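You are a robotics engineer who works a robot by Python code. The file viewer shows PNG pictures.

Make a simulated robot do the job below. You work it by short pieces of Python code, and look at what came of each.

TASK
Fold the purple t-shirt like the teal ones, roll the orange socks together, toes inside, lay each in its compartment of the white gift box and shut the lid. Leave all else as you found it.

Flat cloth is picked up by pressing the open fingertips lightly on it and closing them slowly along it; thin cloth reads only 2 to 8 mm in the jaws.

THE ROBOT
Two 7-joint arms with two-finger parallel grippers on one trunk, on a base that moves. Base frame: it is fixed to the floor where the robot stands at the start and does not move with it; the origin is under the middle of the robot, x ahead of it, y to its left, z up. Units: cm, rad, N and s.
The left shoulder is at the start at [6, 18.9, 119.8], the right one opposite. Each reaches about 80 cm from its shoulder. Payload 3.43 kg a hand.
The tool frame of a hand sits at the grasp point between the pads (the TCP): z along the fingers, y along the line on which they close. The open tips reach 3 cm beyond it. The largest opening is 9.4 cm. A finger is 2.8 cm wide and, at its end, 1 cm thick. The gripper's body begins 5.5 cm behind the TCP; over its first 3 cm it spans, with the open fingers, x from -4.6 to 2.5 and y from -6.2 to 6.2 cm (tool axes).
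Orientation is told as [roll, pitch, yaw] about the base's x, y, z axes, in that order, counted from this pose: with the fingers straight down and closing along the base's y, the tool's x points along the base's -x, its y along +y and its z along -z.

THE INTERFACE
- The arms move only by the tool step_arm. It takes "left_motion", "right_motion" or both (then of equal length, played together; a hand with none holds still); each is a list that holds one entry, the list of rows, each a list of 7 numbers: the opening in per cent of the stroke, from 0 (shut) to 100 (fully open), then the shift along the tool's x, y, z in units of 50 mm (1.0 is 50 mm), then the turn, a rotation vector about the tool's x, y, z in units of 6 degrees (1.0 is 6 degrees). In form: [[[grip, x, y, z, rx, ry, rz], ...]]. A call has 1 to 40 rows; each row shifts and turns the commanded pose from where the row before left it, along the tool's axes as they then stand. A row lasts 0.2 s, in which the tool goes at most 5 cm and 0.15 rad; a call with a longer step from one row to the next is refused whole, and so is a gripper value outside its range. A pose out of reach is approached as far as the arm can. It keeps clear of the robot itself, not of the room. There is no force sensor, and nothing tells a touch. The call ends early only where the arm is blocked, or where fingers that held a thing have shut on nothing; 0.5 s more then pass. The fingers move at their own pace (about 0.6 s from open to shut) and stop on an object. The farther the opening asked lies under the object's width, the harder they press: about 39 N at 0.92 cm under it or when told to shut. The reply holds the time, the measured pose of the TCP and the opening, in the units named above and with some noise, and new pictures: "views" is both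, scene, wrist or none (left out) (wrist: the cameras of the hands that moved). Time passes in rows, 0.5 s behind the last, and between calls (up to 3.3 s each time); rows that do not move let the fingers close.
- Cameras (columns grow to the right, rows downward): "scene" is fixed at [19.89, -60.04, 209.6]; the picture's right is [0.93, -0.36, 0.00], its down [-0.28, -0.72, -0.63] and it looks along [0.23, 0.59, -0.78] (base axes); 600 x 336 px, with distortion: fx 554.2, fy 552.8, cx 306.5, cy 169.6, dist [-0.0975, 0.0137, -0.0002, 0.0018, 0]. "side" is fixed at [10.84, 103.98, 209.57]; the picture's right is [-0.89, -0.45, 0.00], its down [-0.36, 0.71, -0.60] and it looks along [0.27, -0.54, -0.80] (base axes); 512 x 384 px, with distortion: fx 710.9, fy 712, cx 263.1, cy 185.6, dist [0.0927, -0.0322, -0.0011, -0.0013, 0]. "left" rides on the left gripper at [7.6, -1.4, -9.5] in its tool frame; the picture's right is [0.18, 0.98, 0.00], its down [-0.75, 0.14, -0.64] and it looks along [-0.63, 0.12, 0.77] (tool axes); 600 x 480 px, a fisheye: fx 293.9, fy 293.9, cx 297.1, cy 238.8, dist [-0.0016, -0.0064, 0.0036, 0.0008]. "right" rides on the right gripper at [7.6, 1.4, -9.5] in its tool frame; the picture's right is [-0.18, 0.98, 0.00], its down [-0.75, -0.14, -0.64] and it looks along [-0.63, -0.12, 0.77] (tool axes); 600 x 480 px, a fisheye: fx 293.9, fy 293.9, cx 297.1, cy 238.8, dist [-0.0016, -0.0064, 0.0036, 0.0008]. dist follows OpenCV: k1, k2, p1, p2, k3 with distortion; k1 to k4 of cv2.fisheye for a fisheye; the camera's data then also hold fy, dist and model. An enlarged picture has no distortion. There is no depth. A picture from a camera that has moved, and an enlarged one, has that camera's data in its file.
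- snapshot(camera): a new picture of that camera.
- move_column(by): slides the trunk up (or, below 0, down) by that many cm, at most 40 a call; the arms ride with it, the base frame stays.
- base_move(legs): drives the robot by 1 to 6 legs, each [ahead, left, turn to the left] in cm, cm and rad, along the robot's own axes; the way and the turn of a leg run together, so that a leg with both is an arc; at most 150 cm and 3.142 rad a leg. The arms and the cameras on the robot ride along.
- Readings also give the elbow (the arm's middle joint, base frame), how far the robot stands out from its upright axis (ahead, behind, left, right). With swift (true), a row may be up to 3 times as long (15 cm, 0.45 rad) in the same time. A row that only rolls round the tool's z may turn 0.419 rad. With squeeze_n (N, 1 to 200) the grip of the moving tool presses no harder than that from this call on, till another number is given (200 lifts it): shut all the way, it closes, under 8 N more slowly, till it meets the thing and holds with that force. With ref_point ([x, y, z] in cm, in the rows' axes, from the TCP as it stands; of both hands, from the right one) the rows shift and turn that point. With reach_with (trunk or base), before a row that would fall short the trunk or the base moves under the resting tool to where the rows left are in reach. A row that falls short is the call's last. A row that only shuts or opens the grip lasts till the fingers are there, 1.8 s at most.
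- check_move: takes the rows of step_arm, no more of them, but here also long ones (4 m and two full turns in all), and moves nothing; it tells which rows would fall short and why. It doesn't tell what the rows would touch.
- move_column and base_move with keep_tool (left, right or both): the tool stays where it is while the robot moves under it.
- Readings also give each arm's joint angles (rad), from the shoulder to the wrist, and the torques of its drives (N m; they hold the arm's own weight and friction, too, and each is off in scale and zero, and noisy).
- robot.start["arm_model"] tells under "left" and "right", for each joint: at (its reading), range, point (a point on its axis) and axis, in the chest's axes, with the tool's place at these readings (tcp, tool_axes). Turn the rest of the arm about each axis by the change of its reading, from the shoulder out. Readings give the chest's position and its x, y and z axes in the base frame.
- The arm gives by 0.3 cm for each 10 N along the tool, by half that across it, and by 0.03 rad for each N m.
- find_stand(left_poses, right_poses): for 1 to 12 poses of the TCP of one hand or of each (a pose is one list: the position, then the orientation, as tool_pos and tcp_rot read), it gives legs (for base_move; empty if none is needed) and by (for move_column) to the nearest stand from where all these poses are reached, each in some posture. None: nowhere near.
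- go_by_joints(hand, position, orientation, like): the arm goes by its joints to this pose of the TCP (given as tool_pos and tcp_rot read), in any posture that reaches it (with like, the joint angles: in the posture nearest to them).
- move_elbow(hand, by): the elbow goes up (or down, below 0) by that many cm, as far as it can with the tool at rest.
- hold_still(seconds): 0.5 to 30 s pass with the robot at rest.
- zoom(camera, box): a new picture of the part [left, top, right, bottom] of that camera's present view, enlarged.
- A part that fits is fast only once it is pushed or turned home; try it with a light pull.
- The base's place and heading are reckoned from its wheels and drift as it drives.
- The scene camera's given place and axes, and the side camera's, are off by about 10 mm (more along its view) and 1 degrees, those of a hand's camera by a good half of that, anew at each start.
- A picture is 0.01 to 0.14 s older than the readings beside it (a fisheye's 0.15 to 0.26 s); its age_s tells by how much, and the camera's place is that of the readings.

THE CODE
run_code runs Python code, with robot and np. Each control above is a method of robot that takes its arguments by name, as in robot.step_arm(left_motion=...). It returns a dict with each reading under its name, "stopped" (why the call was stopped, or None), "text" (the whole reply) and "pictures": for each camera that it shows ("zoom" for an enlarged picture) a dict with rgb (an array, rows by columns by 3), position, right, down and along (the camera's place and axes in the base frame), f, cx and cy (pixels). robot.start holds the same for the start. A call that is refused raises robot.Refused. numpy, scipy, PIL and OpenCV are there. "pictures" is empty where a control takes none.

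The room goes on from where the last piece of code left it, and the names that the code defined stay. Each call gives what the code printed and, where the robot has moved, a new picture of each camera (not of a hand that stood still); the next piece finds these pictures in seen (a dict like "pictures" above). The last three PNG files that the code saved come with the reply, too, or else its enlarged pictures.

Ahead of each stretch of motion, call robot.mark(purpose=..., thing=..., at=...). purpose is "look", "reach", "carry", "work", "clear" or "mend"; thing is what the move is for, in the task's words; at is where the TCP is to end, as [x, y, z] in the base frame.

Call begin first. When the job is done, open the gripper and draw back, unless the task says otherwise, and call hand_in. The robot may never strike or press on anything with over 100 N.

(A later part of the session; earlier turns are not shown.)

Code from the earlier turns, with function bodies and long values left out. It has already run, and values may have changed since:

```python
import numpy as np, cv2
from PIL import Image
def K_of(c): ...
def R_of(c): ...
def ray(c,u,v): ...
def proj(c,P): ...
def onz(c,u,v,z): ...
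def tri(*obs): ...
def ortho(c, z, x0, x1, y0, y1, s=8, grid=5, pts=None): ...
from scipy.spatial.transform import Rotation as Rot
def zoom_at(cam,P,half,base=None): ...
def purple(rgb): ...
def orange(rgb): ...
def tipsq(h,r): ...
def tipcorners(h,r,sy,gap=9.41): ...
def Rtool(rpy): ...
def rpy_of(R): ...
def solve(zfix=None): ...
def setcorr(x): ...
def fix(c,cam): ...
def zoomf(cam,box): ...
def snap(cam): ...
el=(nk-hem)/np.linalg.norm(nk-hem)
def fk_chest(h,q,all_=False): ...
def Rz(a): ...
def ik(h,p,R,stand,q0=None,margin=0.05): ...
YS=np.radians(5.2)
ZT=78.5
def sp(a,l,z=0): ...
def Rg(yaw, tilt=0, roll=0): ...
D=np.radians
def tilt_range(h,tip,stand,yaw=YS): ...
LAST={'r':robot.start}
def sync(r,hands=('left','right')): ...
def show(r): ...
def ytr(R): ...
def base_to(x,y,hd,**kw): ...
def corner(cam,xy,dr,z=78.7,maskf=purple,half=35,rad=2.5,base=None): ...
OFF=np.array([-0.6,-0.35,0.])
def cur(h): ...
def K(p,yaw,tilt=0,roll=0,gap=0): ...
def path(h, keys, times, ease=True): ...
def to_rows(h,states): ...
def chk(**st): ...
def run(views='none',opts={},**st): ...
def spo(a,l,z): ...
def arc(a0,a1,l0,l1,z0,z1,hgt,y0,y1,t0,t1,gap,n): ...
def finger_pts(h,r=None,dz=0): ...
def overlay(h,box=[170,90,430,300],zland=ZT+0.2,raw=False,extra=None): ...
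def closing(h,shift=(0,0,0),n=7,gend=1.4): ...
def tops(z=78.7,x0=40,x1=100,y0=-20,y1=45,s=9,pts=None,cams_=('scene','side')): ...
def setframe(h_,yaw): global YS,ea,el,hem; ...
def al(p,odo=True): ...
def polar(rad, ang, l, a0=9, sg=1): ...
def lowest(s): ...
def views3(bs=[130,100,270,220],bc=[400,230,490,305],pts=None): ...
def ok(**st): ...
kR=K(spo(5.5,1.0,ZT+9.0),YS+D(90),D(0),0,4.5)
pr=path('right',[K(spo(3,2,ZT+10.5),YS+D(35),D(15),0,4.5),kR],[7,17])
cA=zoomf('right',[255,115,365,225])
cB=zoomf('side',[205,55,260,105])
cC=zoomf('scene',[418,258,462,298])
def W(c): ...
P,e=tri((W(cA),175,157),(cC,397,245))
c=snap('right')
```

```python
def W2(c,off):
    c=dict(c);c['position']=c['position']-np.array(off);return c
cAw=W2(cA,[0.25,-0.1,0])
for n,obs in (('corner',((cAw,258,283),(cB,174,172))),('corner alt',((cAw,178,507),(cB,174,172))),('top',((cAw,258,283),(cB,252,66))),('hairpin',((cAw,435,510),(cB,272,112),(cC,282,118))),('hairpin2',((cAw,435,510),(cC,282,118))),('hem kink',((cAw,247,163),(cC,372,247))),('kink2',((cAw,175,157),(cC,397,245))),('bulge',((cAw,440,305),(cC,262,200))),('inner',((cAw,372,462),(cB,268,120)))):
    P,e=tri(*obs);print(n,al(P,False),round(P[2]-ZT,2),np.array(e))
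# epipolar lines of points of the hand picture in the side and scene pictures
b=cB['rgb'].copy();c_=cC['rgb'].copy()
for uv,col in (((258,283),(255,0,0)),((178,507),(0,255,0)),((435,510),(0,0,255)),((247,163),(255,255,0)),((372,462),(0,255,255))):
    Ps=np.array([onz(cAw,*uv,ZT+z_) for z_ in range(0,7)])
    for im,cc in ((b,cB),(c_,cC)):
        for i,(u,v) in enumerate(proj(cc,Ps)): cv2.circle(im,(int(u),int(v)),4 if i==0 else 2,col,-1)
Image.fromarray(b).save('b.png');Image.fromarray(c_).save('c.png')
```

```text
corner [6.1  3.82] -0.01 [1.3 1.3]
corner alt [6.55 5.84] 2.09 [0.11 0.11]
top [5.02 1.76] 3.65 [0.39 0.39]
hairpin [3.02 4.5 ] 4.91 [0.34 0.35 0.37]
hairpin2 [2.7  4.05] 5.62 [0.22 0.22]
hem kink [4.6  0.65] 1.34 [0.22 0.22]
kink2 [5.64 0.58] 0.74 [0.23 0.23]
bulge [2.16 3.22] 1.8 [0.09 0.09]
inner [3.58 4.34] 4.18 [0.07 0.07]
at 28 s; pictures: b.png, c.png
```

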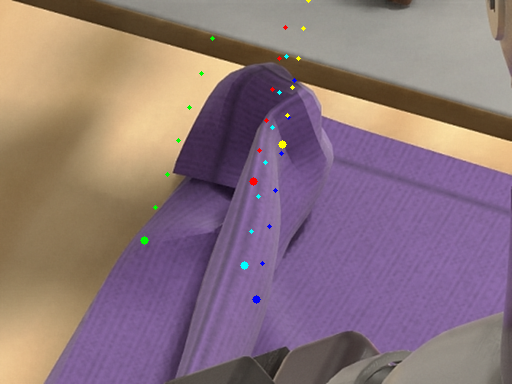

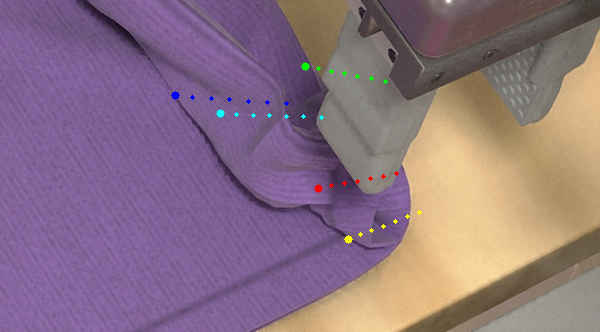

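```python
kL=K(spo(-2.2,29.2,ZT+4.2),YS+D(3),D(47))
pl=path('left',[kL],[8])
robot.mark(purpose='work',thing='purple t-shirt',at=list(kL[:3]+[-2.2,0,2]))
if ok(left=pl):
    r=run(left=pl)
    Image.fromarray(robot.zoom(camera='right', box=[220,100,420,320])['pictures']['zoom']['rgb']).save('a.png')
    Image.fromarray(robot.zoom(camera='side', box=[130,50,290,220])['pictures']['zoom']['rgb']).save('b.png')
    Image.fromarray(robot.zoom(camera='scene', box=[340,180,475,305])['pictures']['zoom']['rgb']).save('c.png')
```

```text
every row is in reach
t 30.0 stopped None base [29.78, 19.57, -0.101]
  left tip [69.02 16.83 82.73] ytr [ 6.7  46.98  0.17] gap 0.5 err [0.1  0.07 0.03] q [-0.9   0.44  1.5   1.07 -1.9   0.78  2.98] tq [-0.27 -9.04 -6.88 -3.62 -0.24  0.79  0.08]
  right tip [ 78.44 -10.89  87.48] ytr [93.68 -0.11  0.4 ] gap 4.58 err [ 0.08  0.03 -0.02] q [ 0.13  0.97  0.17  1.44 -0.01  0.57 -1.87] tq [  0.34 -13.08 -12.09  -3.01   0.26   0.15  -0.02]
at 30 s; pictures: scene, left, side, a.png, b.png, c.png
```

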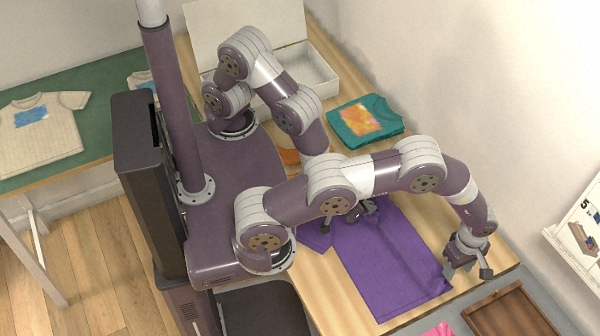

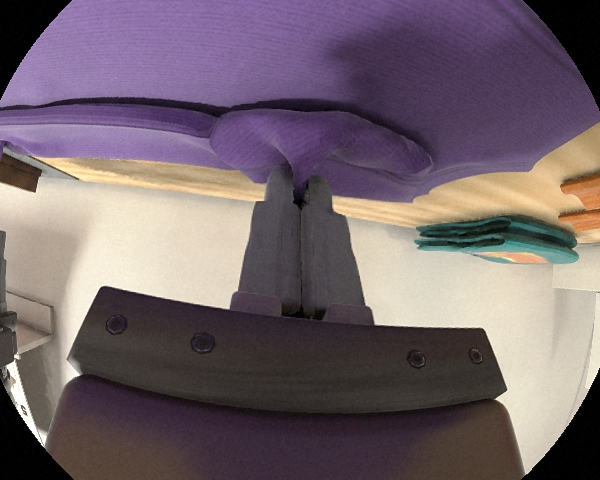

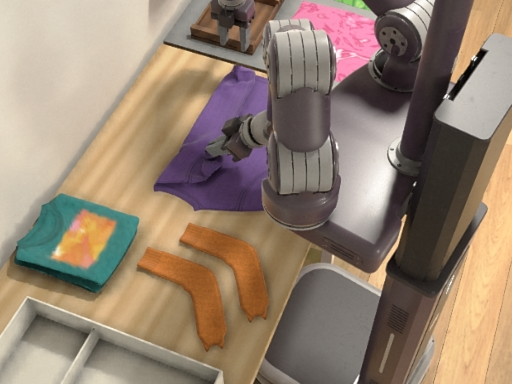

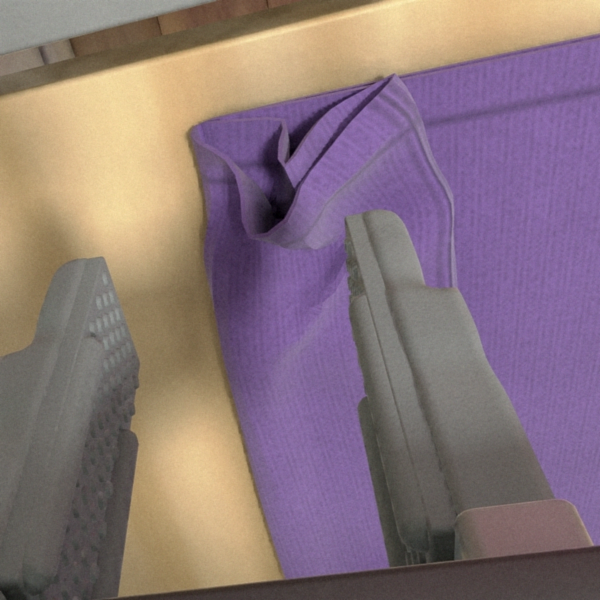

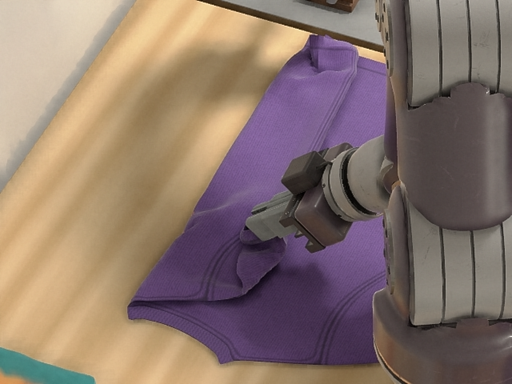

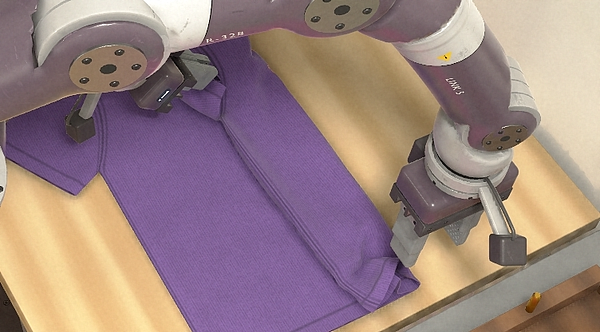

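```python
cA=W2(zoomf('right',[265,110,385,230]),[0.25,-0.1,0]);cB=zoomf('side',[215,55,270,105]);cC=zoomf('scene',[415,258,462,300])
Image.fromarray(cA['rgb']).save('a.png');Image.fromarray(np.hstack([cB['rgb'][:332],cC['rgb']])).save('b.png')
tops(z=79.0,pts=[sp(a,l) for a in (-16.5,-11.75,-2.35,7.05) for l in range(0,46,5)],s=10).save('c.png')
```

```text
at 30 s; pictures: a.png, b.png, c.png
```

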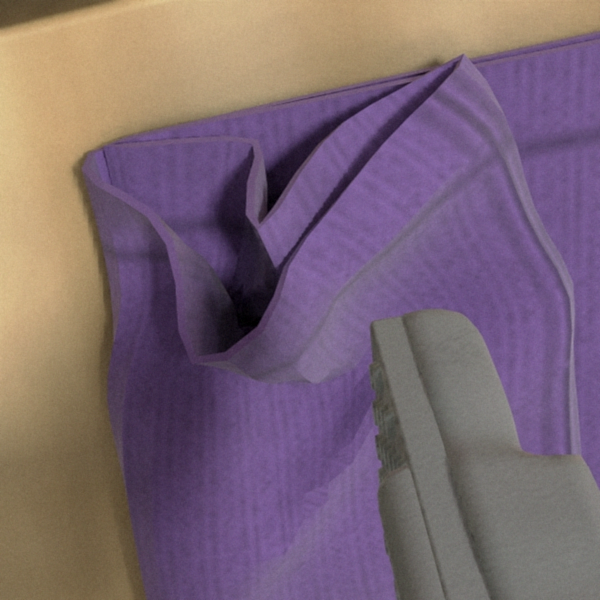

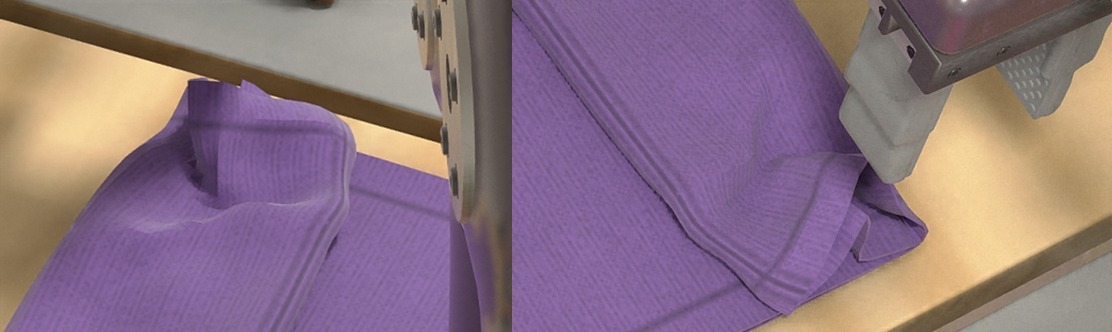

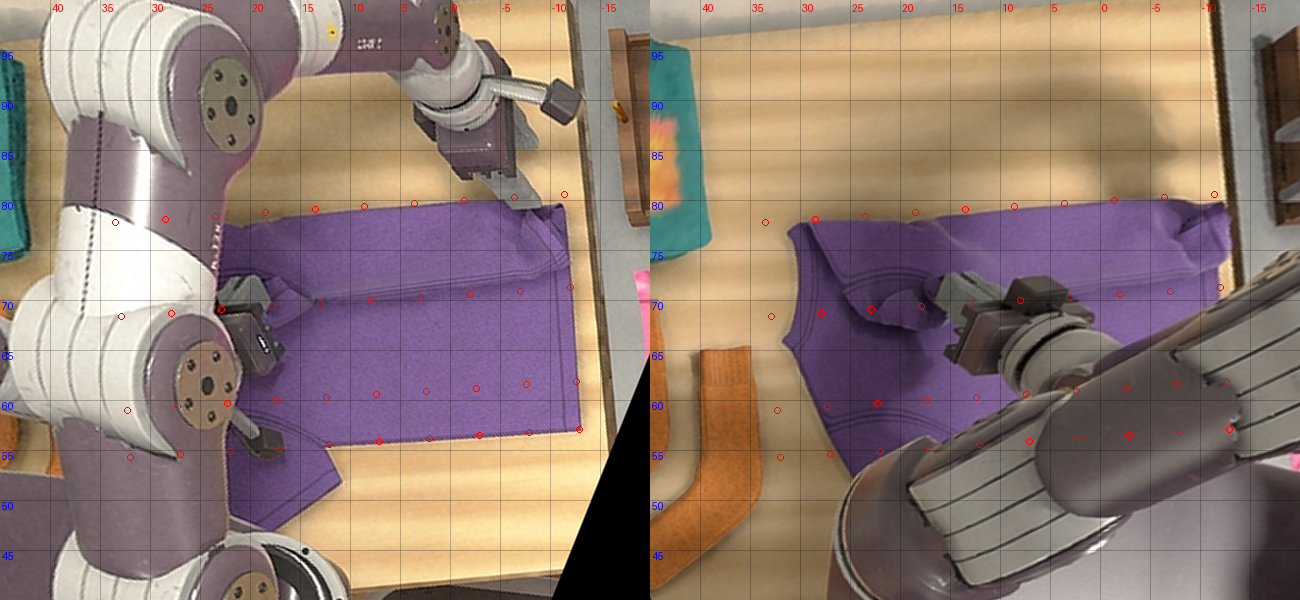

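```python
dR=np.array([0.85,0.25,0])
y9=YS+D(90)
pr=path('right',[K(spo(3.8,7.0,ZT+7.0)+dR,y9,0,0,2.0),K(spo(3.4,9.0,ZT+2.0)+dR,y9,0,0,1.3),K(spo(3.4,7.0,ZT+1.15)+dR,y9,0,0,1.3),K(spo(3.0,1.0,ZT+1.05)+dR,y9,0,0,1.3),K(spo(2.8,-1.0,ZT+2.0)+dR,y9,0,0,1.3),K(spo(1.0,-1.0,ZT+7.0)+dR,y9,0,0,1.3)],[4,8,10,16,18,22])
cL=cur('left');kL1=cL.copy();kL1[6]=4.5
kL2=kL1+[-3.0,0,7.0,0,D(-17),0,0]
pl=path('left',[cL,kL1,kL2],[16,20,27]);pl[:16,6]=0;pl[16:20,6]=[1.5,2.5,3.5,4.5]
pr=np.vstack([pr]+[pr[-1:]]*5)
if ok(left=pl,right=pr):
    r=run(left=pl,right=pr)
    Image.fromarray(robot.zoom(camera='side', box=[130,50,290,220])['pictures']['zoom']['rgb']).save('b.png')
    Image.fromarray(robot.zoom(camera='scene', box=[340,180,475,305])['pictures']['zoom']['rgb']).save('c.png')
```

```text
every row is in reach
t 35.8 stopped None base [29.78, 19.57, -0.101]
  left tip [65.99 16.8  89.68] ytr [ 6.3  29.79  0.17] gap 4.51 err [ 0.08  0.05 -0.02] q [-0.81  0.08  1.31  1.49 -1.61  0.44  2.59] tq [-0.88 -7.76 -8.55 -4.33 -0.14  0.59  0.04]
  right tip [ 74.87 -12.95  85.49] ytr [93.62 -0.11  0.17] gap 1.26 err [ 0.02 -0.   -0.01] q [ 0.2   0.93  0.26  1.51 -0.01  0.44 -1.93] tq [  0.41 -13.01 -11.3   -2.49   0.27   0.08   0.01]
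at 36 s; pictures: scene, right, left, side, b.png, c.png
```

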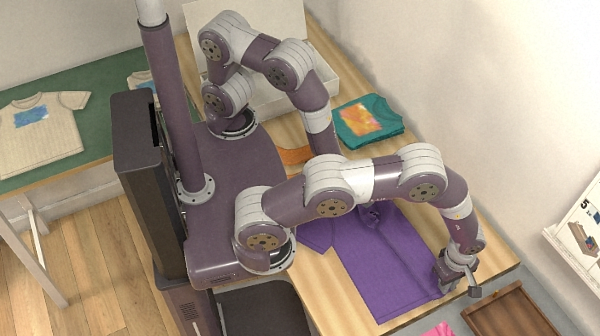

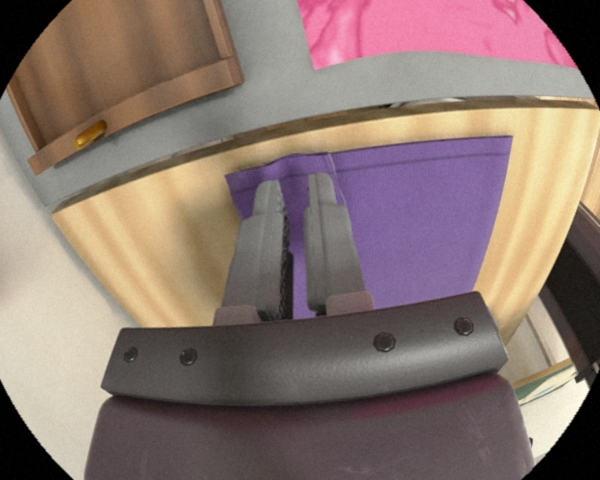

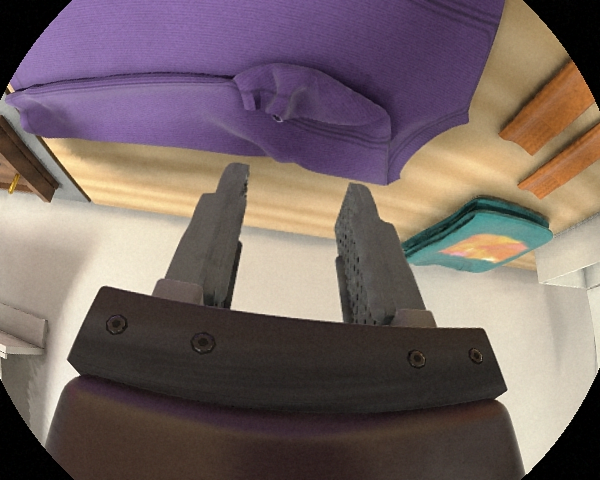

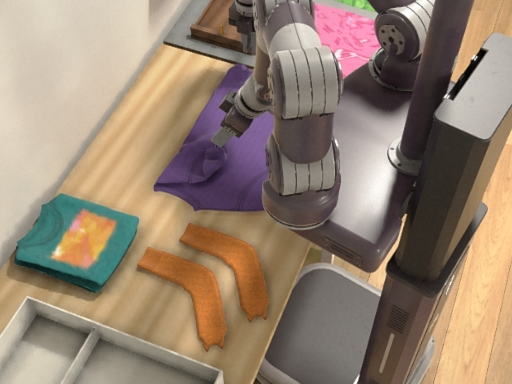

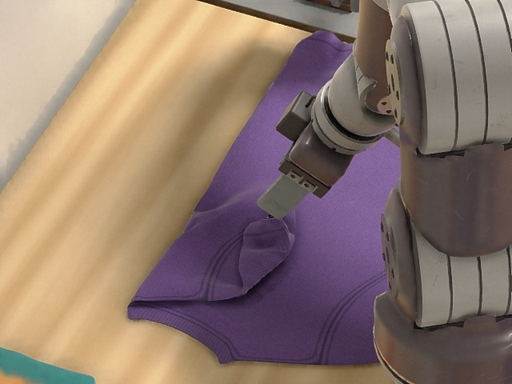

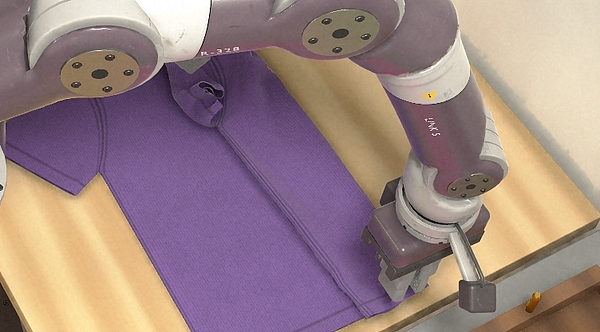

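```python
cA=zoomf('left',[200,30,420,200]);cB=zoomf('side',[170,135,245,195]);cC=zoomf('scene',[350,195,395,235])
Image.fromarray(cA['rgb']).save('a.png');Image.fromarray(np.hstack([cB['rgb'][:332],cC['rgb']])).save('b.png')
ims=[np.array(ortho(c,80.5,58,85,8,36,18,pts=[sp(a,l)+o for a in (-11.75,-7.05,-2.35,2.35,7.05) for l in range(20,46,5)])) for c,o in ((snap('left'),OFF),(zoomf('side',[140,110,260,220]),0),(zoomf('scene',[330,170,420,250]),0))]
Image.fromarray(np.hstack(ims)).save('c.png')
```

```text
at 36 s; pictures: a.png, b.png, c.png
```

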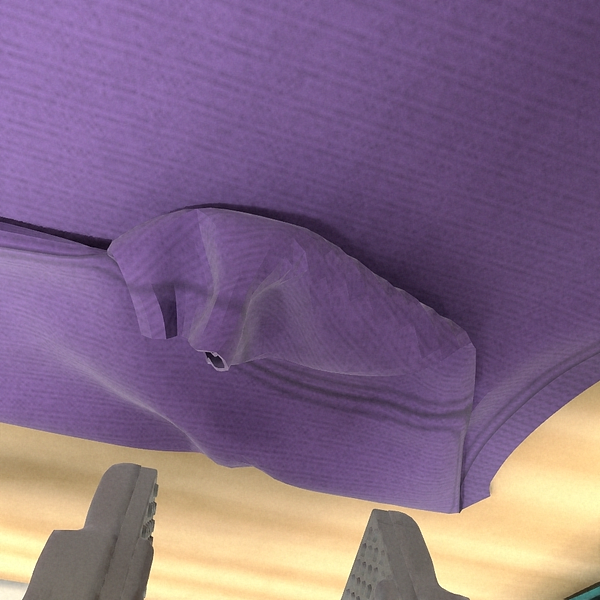

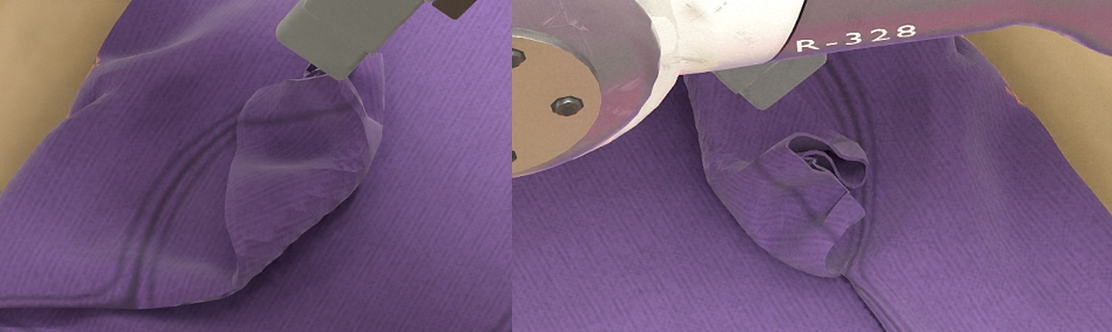

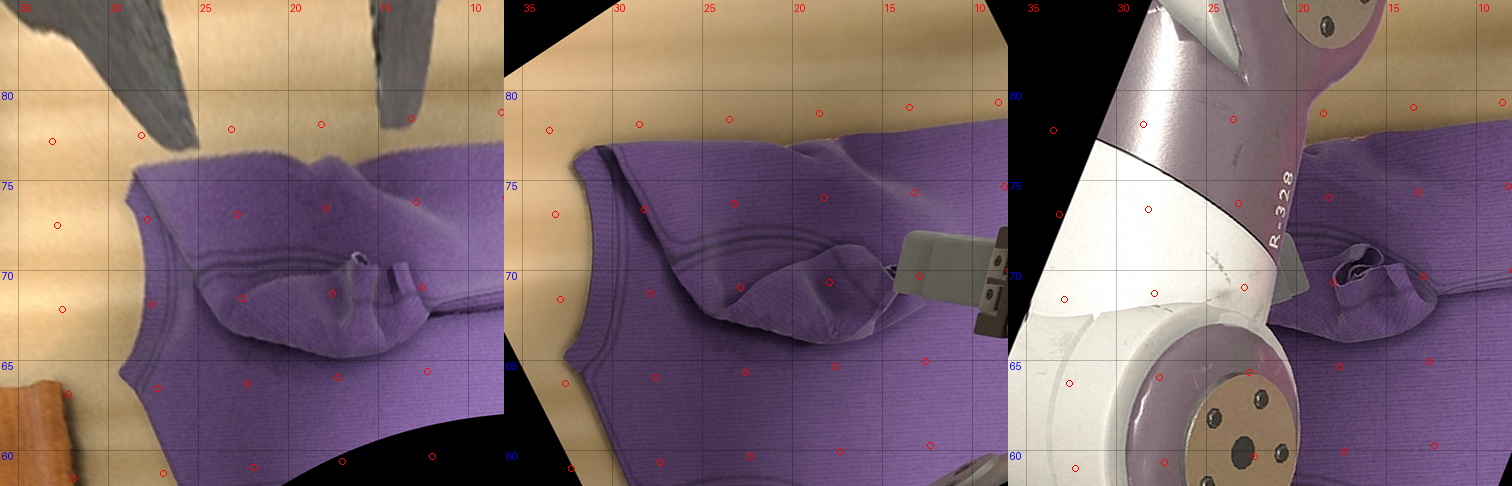

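```python
pl=path('left',[K(spo(2.0,29,ZT+7.0),YS,D(5),0,2.0),K(spo(3.6,28.8,ZT+2.4),YS,D(-12),0,1.6),K(spo(1.2,28.8,ZT+1.35),YS,D(-14),0,1.6),K(spo(-5,30,ZT+1.3),YS,D(-14),0,1.6),K(spo(-10.5,32,ZT+1.3),YS,D(-12),0,1.6),K(spo(-12.5,32.5,ZT+3),YS,D(-10),0,1.6),K(spo(-13,32,ZT+9),YS,D(-5),0,1.6)],[6,10,12,17,22,24,28])
if ok(left=pl):
    r=run(left=pl)
    Image.fromarray(robot.zoom(camera='side', box=[130,50,290,220])['pictures']['zoom']['rgb']).save('b.png')
    Image.fromarray(robot.zoom(camera='scene', box=[310,160,475,305])['pictures']['zoom']['rgb']).save('c.png')
```

```text
every row is in reach
t 42.5 stopped None base [29.78, 19.57, -0.101]
  left tip [58.1  18.95 87.49] ytr [ 3.61 -5.27  0.17] gap 1.62 err [ 0.15  0.07 -0.01] q [-0.58  0.85  0.03  2.28  0.83  0.08 -0.08] tq [ -0.45 -11.09  -5.72  -2.31  -0.11   0.14   0.06]
  right tip [ 74.87 -12.96  85.49] ytr [93.62 -0.11  0.17] gap 1.26 err [ 0.02 -0.01 -0.01] q [ 0.2   0.93  0.26  1.51 -0.01  0.44 -1.93] tq [  0.44 -12.67 -11.37  -2.5    0.27   0.13  -0.02]
at 42 s; pictures: scene, left, side, b.png, c.png
```

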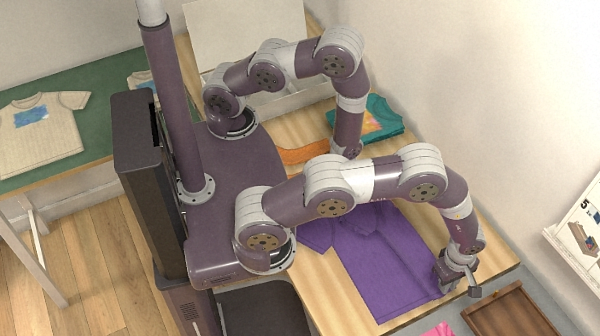

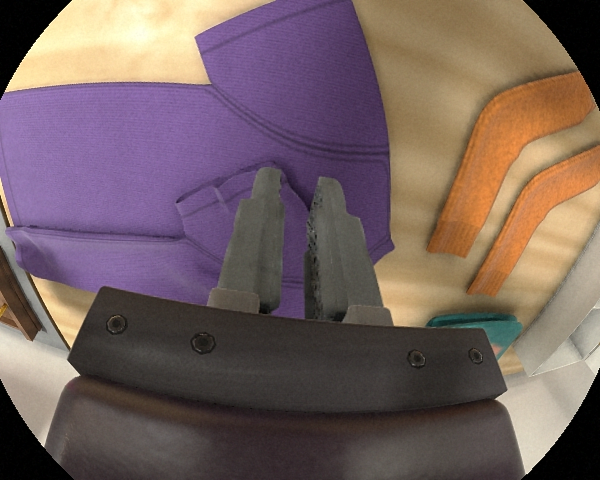

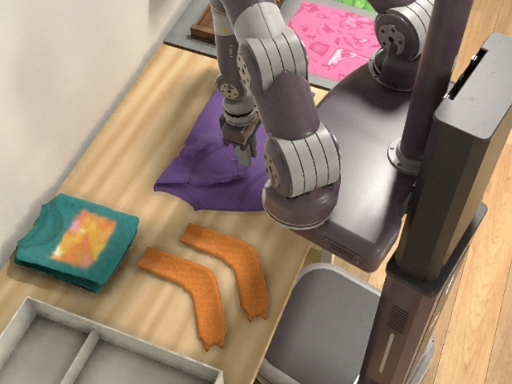

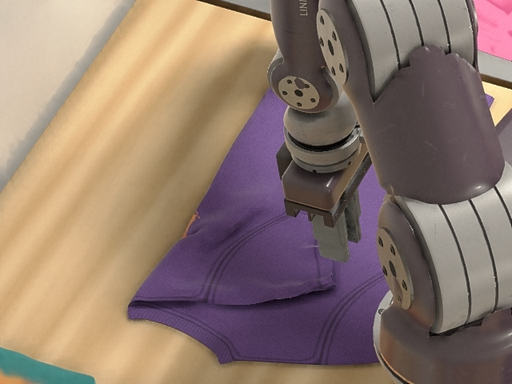

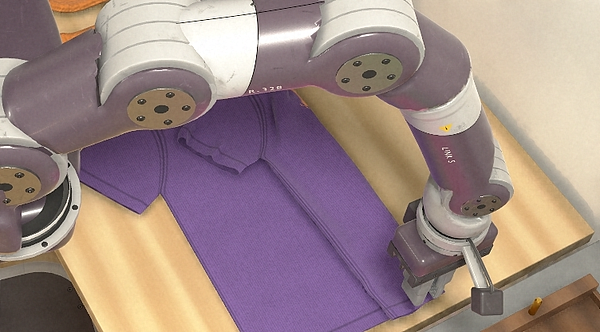

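```python
gp=[sp(a,l) for a in (-16.5,-11.75,-7.05,7.05) for l in range(0,46,5)]
a=np.array(ortho(snap('left'),78.9,40,85,-18,38,14,pts=[p+OFF for p in gp]))
Image.fromarray(a).save('a.png')
tops(z=78.9,pts=gp,x1=85,s=10).save('b.png')
Image.fromarray(robot.zoom(camera='right', box=[200,120,380,260])['pictures']['zoom']['rgb']).save('c.png')
```

```text
at 42 s; pictures: a.png, b.png, c.png
```

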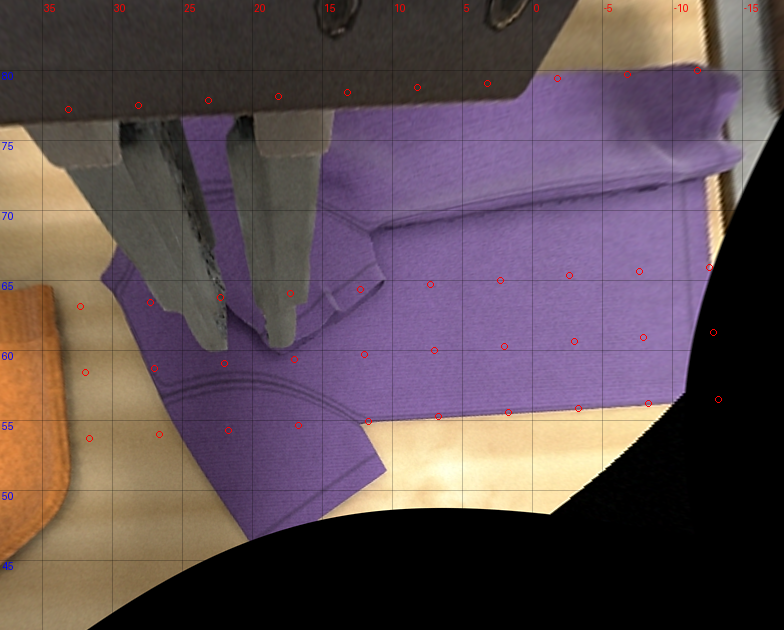

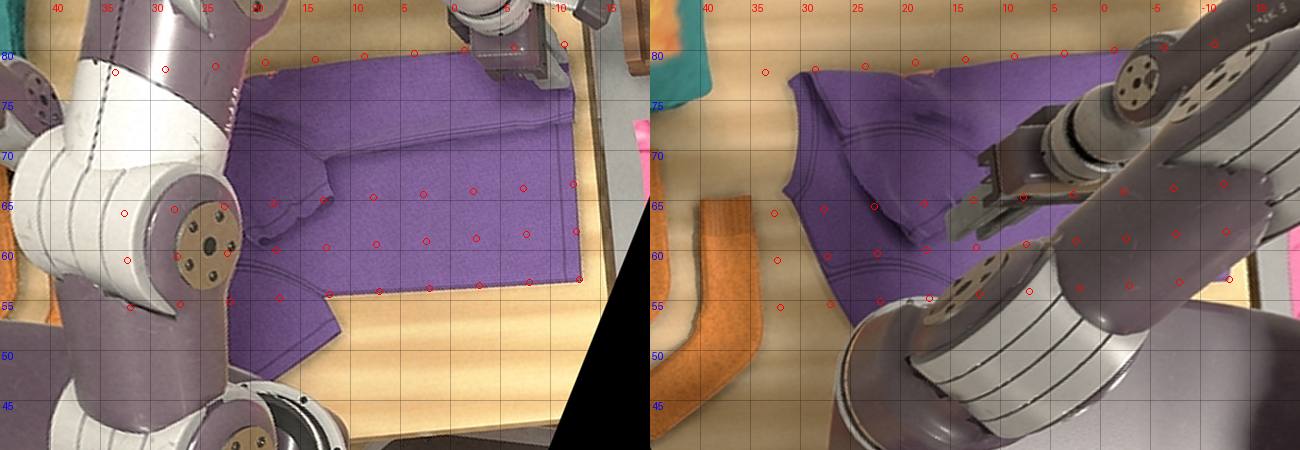

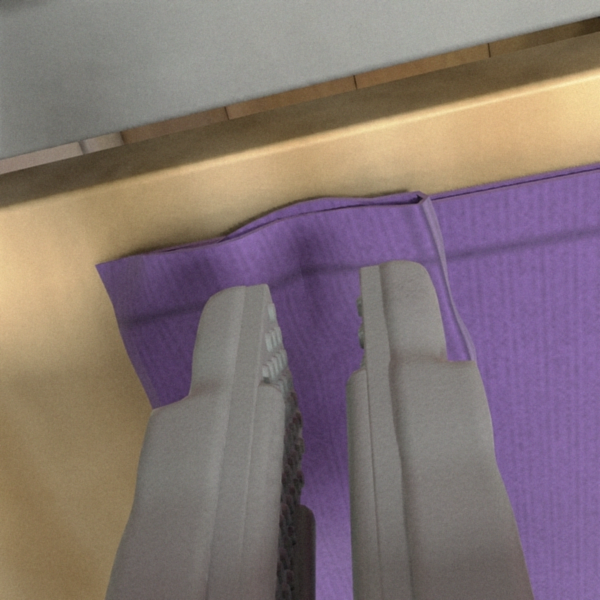

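```python
robot.mark(purpose='reach',thing='purple t-shirt',at=[48.5,16,81.5])
r=base_to(17,15,D(-2))
```

```text
t 44.3 stopped None base [16.73, 15.15, -0.036]
  left tip [45.4  16.35 87.54] ytr [ 7.39 -5.21  0.23] gap 1.62 err [0. 0. 0.] q [-0.58  0.85  0.03  2.28  0.83  0.08 -0.08] tq [ -0.21 -10.83  -6.09  -2.61  -0.15   0.17   0.15]
  right tip [ 64.22 -14.37  85.53] ytr [97.4  -0.11  0.23] gap 1.26 err [0. 0. 0.] q [ 0.2   0.93  0.26  1.51 -0.01  0.44 -1.93] tq [ -0.09 -12.39 -11.84  -2.71   0.27   0.19   0.  ]
at 44 s; pictures: scene, right, left, side
```

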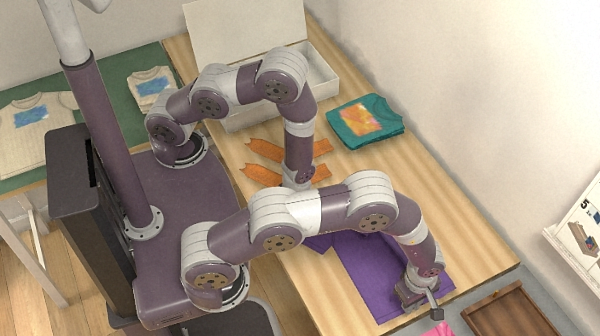

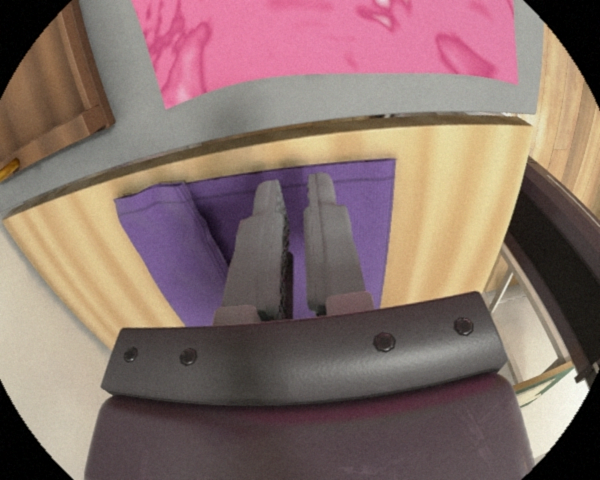

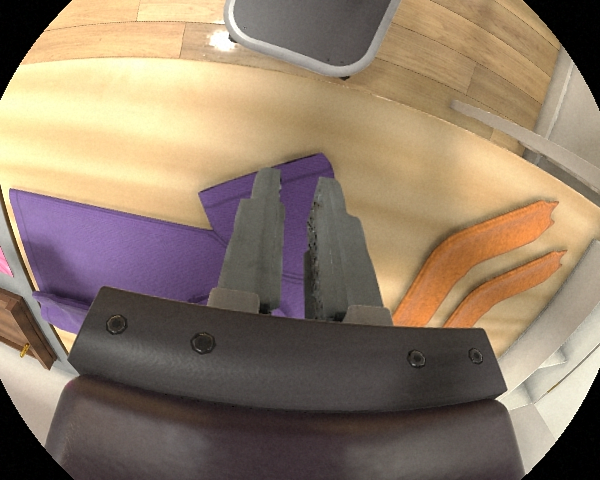

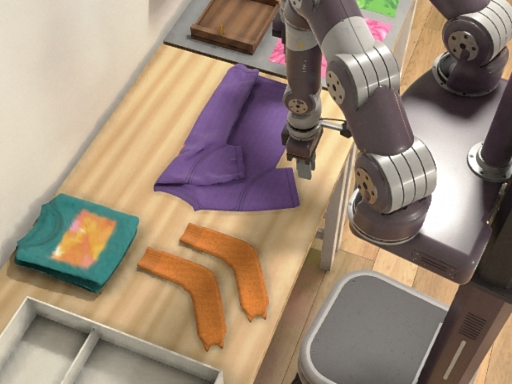

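```python
Pt,_=corner('left',(46.0,19.8),(-1,0.1),half=40,rad=3);Pl,_=corner('left',(52,11),(-0.1,-1),half=40,rad=3)
Ph,_=corner('right',(56.8,-13),(-1,-1),half=40,rad=3);Ph2,_=corner('left',(56.8,-13),(-1,-1),half=30,rad=3)
c=snap('right');Pe=onz(c,383,290,78.7)
print('sleeve',Pt,Pl,'hem R',Ph,'hem L',Ph2,'edge',Pe)
for n,xy,dr in (('slNt',(46.2,19.8),(-1,0.1)),('slNl',(52,11),(-0.1,-1)),('nkN',(65.8,32),(0,1))):
    print(n,corner('side',xy,dr,half=25)[0])
tops(z=78.9,pts=gp,x1=85,s=10).save('b.png')
Image.fromarray(robot.zoom(camera='side', box=[140,55,310,220])['pictures']['zoom']['rgb']).save('c.png')
```

```text
sleeve [45.28 18.86 78.7 ] [51.52 10.24 78.7 ] hem R [ 57.14 -12.98  78.7 ] hem L [ 56.55 -13.51  78.7 ] edge [56.21  2.01 78.7 ]
slNt [45.82 19.6  78.7 ]
slNl [51.96 10.91 78.7 ]
nkN [65.85 31.71 78.7 ]
at 44 s; pictures: b.png, c.png
```

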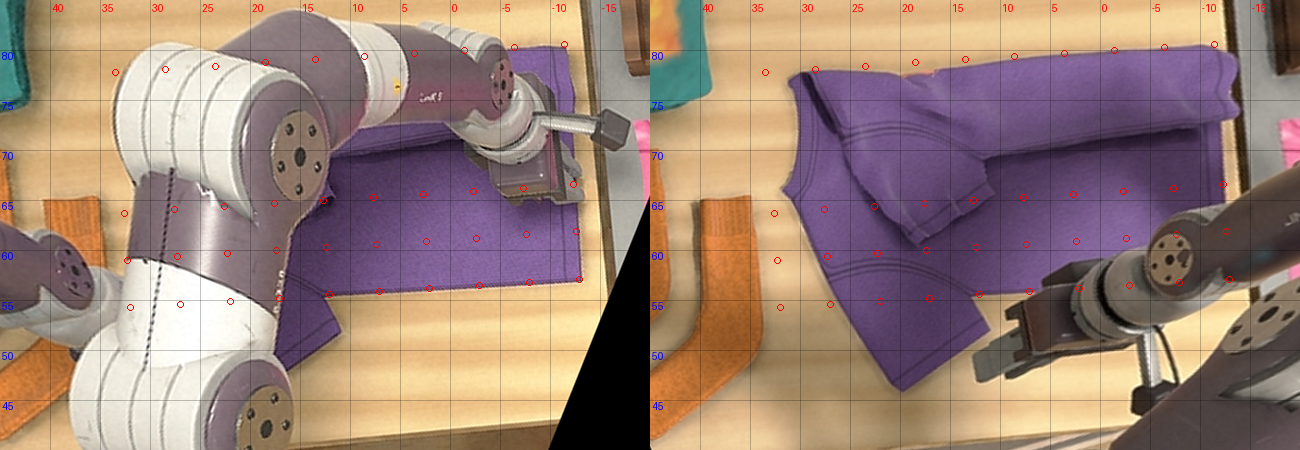

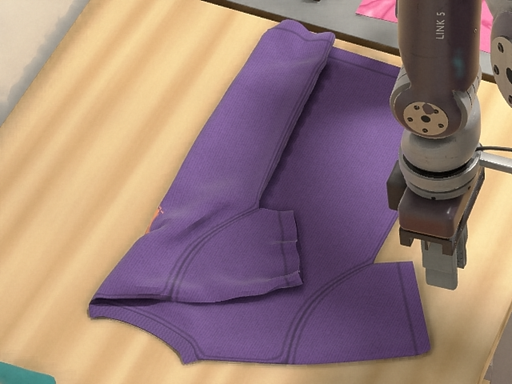

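```python
OFF=np.array([-0.5,-0.7,0]);dR=np.array([0.7,0.6,0])
m=(Pt+Pl)/2;yS=D(35.9);nS=np.array([np.cos(yS),np.sin(yS),0])
kL=K(m+1.7*nS,yS,D(20),0,4.8);kL[2]=ZT+0.37+0.35
kR=K(spo(-14.75,9.4,ZT+0.35)+dR,y9,0,0,6.4)
pl=path('left',[kL+[-0.3,0,2.5,0,0,0,0],kL],[9,14]);pr=path('right',[kR+[0.5,-1,3,0,0,0,0],kR],[9,14])
def chain(th,phi,yaw,l=29.2,rad=7.2):
    return K(spo(-11.75-rad*np.cos(D(th))-4.2*np.cos(D(phi)),l,ZT+0.6*th/180+rad*np.sin(D(th))+4.2*np.sin(D(phi))),yaw,D(20-phi),0,0)
aL=np.array([chain(th,np.interp(th,[0,90,170],[0,40,44]),YS+D(np.interp(th,[0,170],[32,-10]))) for th in np.linspace(8,170,22)])
ok(left=np.vstack([pl,aL]),right=np.vstack([pr]+[pr[-1:]]*22))
print(al(kL))
```

```text
left hand would fall short: row 20, 21, 22, 23, 24, 25, 26, 27, 28, 29, 30, 31, 33, 35 (row 20: the arm can't take that pose from this posture; short by 0.9 cm and 0.052 rad; no clear posture reaches the last pose from here; it does with the base 10.0 cm ahead and 0.0 to the left; it does with the tool turned by [0.14, -0.209, -0.07] rad about the base axes; with reach_with the robot looks for a place from which the rows are in reach)
[-21.46  29.55]
at 44 s; pictures: scene, side
```

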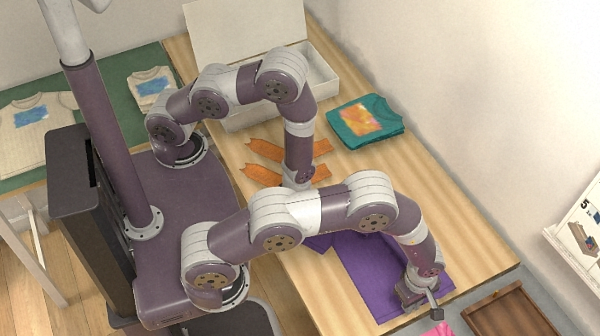

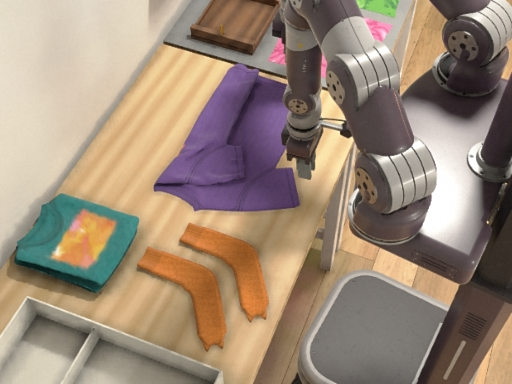

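```python
def stand_now():
    r=LAST['r'];c=r['chest position'];ax=np.array(r['chest axes'])
    return (c[0],c[1],np.arctan2(ax[1][0],ax[0][0]) if abs(np.arctan2(ax[1][0],ax[0][0])-r['robot x, y, heading'][2])<0.05 else np.arctan2(ax[0][1],ax[0][0]),c[2])
def trace(h,states,stand=None,q=None,every=2):
    stand=stand or stand_now();q=np.array(LAST['r'][h+'_joint angles']) if q is None else q
    for i,s in enumerate(states):
        if isinstance(s,tuple): p,R,_=s
        else: R=Rg(*s[3:6]);p=s[:3]-3*R[:,2]
        q,e=ik(h,p,R,stand,q,0.0)
        if every and (i%every==0 or e>0.2): print(i+1,q,round(e,2))
    return q
print(stand_now())
trace('left',np.vstack([pl,aL]))
```

```text
(16.86, 14.95, np.float64(-0.03850792362601119), 120.01)
1 [-0.58  0.82  0.1   2.24  0.88  0.07 -0.12] 0.0
3 [-0.62  0.63  0.48  2.03  0.98 -0.02 -0.06] 0.0
5 [-0.71  0.62  0.6   1.94  1.06 -0.17  0.11] 0.0
7 [-0.79  0.74  0.55  1.89  1.24 -0.3   0.15] 0.0
9 [-0.82  0.83  0.52  1.85  1.34 -0.36  0.16] 0.0
11 [-0.82  0.86  0.54  1.8   1.31 -0.36  0.18] 0.0
13 [-0.81  0.89  0.55  1.77  1.29 -0.36  0.2 ] 0.0
15 [-0.82  0.82  0.62  1.78  1.2  -0.3   0.25] 0.0
17 [-0.71  0.75  0.56  1.86  1.14 -0.17  0.13] 0.0
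19 [-0.6   0.91  0.13  2.1   1.2  -0.04 -0.12] 0.0
21 [-0.5   0.98 -0.08  2.12  0.35  0.17  0.58] 0.0
23 [-0.41  1.01 -0.13  2.01  0.34  0.42  0.45] 0.0
25 [-0.35  1.09 -0.18  1.84  0.3   0.67  0.38] 0.0
27 [-0.33  1.16 -0.21  1.7   0.26  0.82  0.35] 0.0
29 [-0.32  1.23 -0.23  1.58  0.22  0.91  0.32] 0.0
31 [-0.31  1.28 -0.21  1.46  0.18  0.96  0.28] 0.33
32 [-0.31  1.31 -0.21  1.43  0.17  0.96  0.25] 0.73
33 [-0.31  1.34 -0.21  1.4   0.16  0.96  0.23] 1.08
34 [-0.31  1.36 -0.21  1.36  0.15  0.96  0.21] 1.39
35 [-0.32  1.39 -0.21  1.33  0.13  0.96  0.19] 1.65
36 [-0.32  1.42 -0.21  1.3   0.12  0.96  0.16] 1.87
at 44 s; pictures: none, as the robot has not moved
```

```python
e_l=np.r_[el,0]
def state_from(tip,R,g): return np.r_[tip,ytr(R),g]
def chain2(th,R_s,phi,dyaw,l=29.5,rad=7.0,lev=3.0):
    R=Rz(D(dyaw))@Rot.from_rotvec(e_l*D(phi)).as_matrix()@R_s
    return state_from(spo(-11.75-rad*np.cos(D(th))-lev*np.cos(D(phi)),l,ZT+0.3+0.8*th/180+rad*np.sin(D(th))+lev*np.sin(D(phi))),R,0)
Rs=Rg(*kL[3:6])
ths=np.linspace(7,168,24)
aL=np.array([chain2(th,Rs,np.interp(th,[0,100,168],[0,52,60]),np.interp(th,[0,168],[0,-24])) for th in ths])
print(np.array([np.r_[al(s),s[2]-ZT,np.degrees(s[3:6])] for s in aL[::4]]))
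trace('left',np.vstack([pl,aL]),every=3)
ok(left=np.vstack([pl,aL]),right=np.vstack([pr]+[pr[-1:]]*24))
```

```text
[[-21.69  29.5    1.37  34.26  16.91   2.03]
 [-20.33  29.5    5.41  28.84   4.41   9.64]
 [-17.45  29.5    8.44  25.08  -8.17  16.98]
 [-13.66  29.5    9.91  23.04 -20.61  24.82]
 [-10.11  29.5    9.39  20.7  -26.4   28.95]
 [ -7.49  29.5    7.3   17.68 -29.11  31.06]]
1 [-0.58  0.82  0.1   2.24  0.88  0.07 -0.12] 0.0
4 [-0.66  0.6   0.58  1.97  1.01 -0.09  0.03] 0.0
7 [-0.79  0.74  0.55  1.89  1.24 -0.3   0.15] 0.0
10 [-0.82  0.84  0.53  1.83  1.33 -0.36  0.17] 0.0
13 [-0.81  0.89  0.55  1.77  1.29 -0.36  0.2 ] 0.0
16 [-0.74  0.95  0.31  1.91  1.52 -0.25 -0.15] 0.0
19 [-0.63  1.08 -0.09  2.04  2.63 -0.27 -1.45] 0.0
21 [-0.59  1.12 -0.21  2.01  2.86 -0.44 -1.79] 0.97
22 [-0.58  1.13 -0.21  1.96  2.86 -0.52 -1.83] 2.0
23 [-0.57  1.14 -0.21  1.9   2.86 -0.61 -1.88] 2.96
24 [-0.56  1.16 -0.21  1.83  2.86 -0.71 -1.94] 3.83
25 [-0.55  1.19 -0.21  1.74  2.86 -0.82 -2.  ] 4.61
26 [-0.54  1.23 -0.21  1.63  2.86 -0.94 -2.06] 5.28
27 [-0.53  1.28 -0.21  1.5   2.86 -1.07 -2.13] 5.82
28 [-0.52  1.36 -0.21  1.34  2.86 -1.23 -2.21] 6.21
29 [-0.51  1.42 -0.21  1.21  2.86 -1.34 -2.27] 6.18
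30 [-0.5   1.48 -0.21  1.08  2.86 -1.43 -2.31] 6.0
31 [-0.49  1.57 -0.21  0.9   2.86 -1.55 -2.37] 5.78
32 [-0.47  2.08 -0.45  0.18  2.86 -2.01 -2.52] 4.87
33 [-0.47  1.97 -0.21  0.05  2.86 -2.01 -2.54] 4.62
34 [-0.46  1.98 -0.21  0.04  2.86 -2.01 -2.57] 4.51
35 [-0.46  1.97 -0.21  0.07  2.86 -1.98 -2.58] 4.53
36 [-0.46  1.95 -0.21  0.15  2.86 -1.92 -2.58] 4.6
37 [-0.46  1.93 -0.21  0.2   2.86 -1.88 -2.59] 4.71
38 [-0.46  1.93 -0.21  0.24  2.86 -1.84 -2.6 ] 4.86
left hand would fall short: row 21, 22, 23, 24, 25, 26, 27, 28, 30, 32, 34, 37 (row 21: joint 5 at its end (1 is at the shoulder); short by 1.0 cm and 0.052 rad; no clear posture reaches the last pose from here; it does with the base 30.0 cm ahead and 0.0 to the left; it does with the tool turned by [-0.017, -0.471, -0.244] rad about the base axes; with reach_with the robot looks for a place from which the rows are in reach)
at 44 s; pictures: scene, side
```

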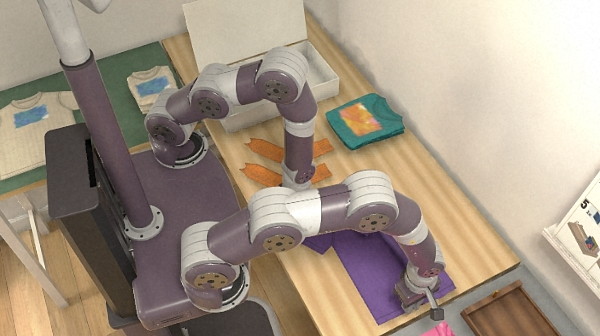

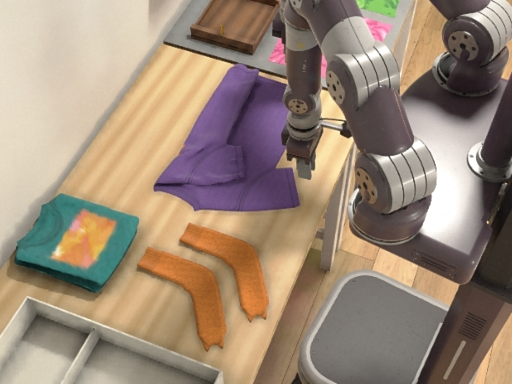

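```python
def chain3(th,phi,yaw,l=29.5,rad=7.0,lev=3.0):
    return K(spo(-11.75-rad*np.cos(D(th))-lev*np.cos(D(phi)),l,ZT+0.35+0.8*th/180+rad*np.sin(D(th))+lev*np.sin(D(phi))),D(yaw),D(20-phi),0,0)
ths=np.r_[2,5,9,14,20,np.linspace(28,168,18)]
aL=np.array([chain3(th,np.interp(th,[0,2,5,9,14,20,60,120,168],[0,6,13,20,26,31,43,42,38]),np.interp(th,[0,30,168],[35.9,35.9,10])) for th in ths])
trace('left',np.vstack([pl,aL])[10:],every=2)
ok(left=np.vstack([pl,aL]),right=np.vstack([pr]+[pr[-1:]]*len(aL)))
```

```text
1 [-0.82  1.1   0.1   2.07  1.14 -0.38  0.37] 0.0
3 [-0.81  1.13  0.11  2.04  1.12 -0.39  0.39] 0.0
5 [-0.74  1.09  0.14  2.04  0.98 -0.29  0.45] 0.0
7 [-0.56  1.05  0.08  2.05 -0.04 -0.04  1.27] 0.0
9 [-0.42  1.16 -0.21  2.19 -1.92 -0.19  3.  ] 0.77
10 [-0.39  1.14 -0.21  2.19 -1.95 -0.24  3.  ] 1.29
11 [-0.35  1.12 -0.21  2.18 -2.01 -0.29  3.  ] 1.9
12 [-0.31  1.11 -0.21  2.16 -2.07 -0.34  3.  ] 2.55
13 [-0.28  1.1  -0.21  2.14 -2.13 -0.41  3.  ] 3.22
14 [-0.25  1.11 -0.21  2.1  -2.18 -0.46  3.  ] 3.87
15 [-0.24  1.1  -0.21  2.08 -2.22 -0.48  3.  ] 4.25
16 [-0.23  1.1  -0.21  2.05 -2.26 -0.5   3.  ] 4.62
17 [-0.22  1.1  -0.21  2.02 -2.29 -0.52  3.  ] 4.95
18 [-0.21  1.11 -0.21  1.98 -2.33 -0.54  3.  ] 5.24
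19 [-0.2   1.13 -0.21  1.94 -2.37 -0.56  3.  ] 5.49
20 [-0.19  1.14 -0.21  1.89 -2.41 -0.58  3.  ] 5.7
21 [-0.19  1.17 -0.21  1.84 -2.44 -0.6   3.  ] 5.86
22 [-0.18  1.19 -0.21  1.8  -2.47 -0.61  3.  ] 5.92
23 [-0.18  1.21 -0.21  1.76 -2.5  -0.62  3.  ] 5.92
24 [-0.19  1.24 -0.21  1.72 -2.53 -0.63  3.  ] 5.87
25 [-0.19  1.27 -0.21  1.68 -2.56 -0.63  3.  ] 5.79
26 [-0.19  1.29 -0.21  1.64 -2.58 -0.63  3.  ] 5.66
27 [-0.2   1.32 -0.21  1.61 -2.61 -0.63  3.  ] 5.5
every row is in reach
at 44 s; pictures: scene, side
```

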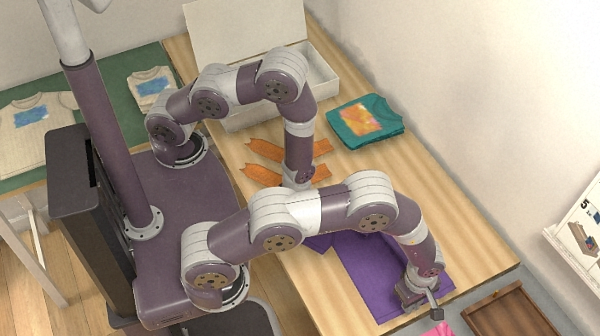

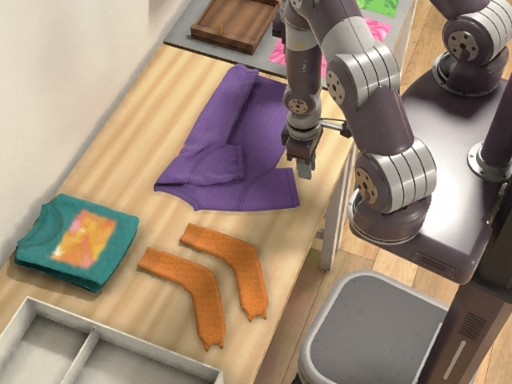

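```python
robot.mark(purpose='reach',thing='purple t-shirt',at=list(kL[:3]+[-0.8,-0.6,2.8]))
r=run(left=pl,right=pr)
a,cl=overlay('left');b,cr=overlay('right')
Image.fromarray(np.hstack([a,b])).save('a.png')
```

```text
t 47.3 stopped None base [16.74, 15.15, -0.036]
  left tip [49.88 15.65 79.13] ytr [36.04 19.88  0.  ] gap 4.72 err [ 0.12  0.1  -0.09] q [-0.82  0.82  0.67  1.69  1.37 -0.35  0.12] tq [ -0.72 -12.09  -6.2   -2.29  -0.15  -0.39   0.16]
  right tip [58.58 -3.47 78.81] ytr [93.91 -0.    0.17] gap 6.27 err [ 0.15  0.07 -0.04] q [-0.05  1.01  0.31  1.7  -0.01  0.12 -1.62] tq [  0.23 -11.83  -9.47  -1.33   0.28   0.13  -0.03]
at 47 s; pictures: scene, right, left, side, a.png
```

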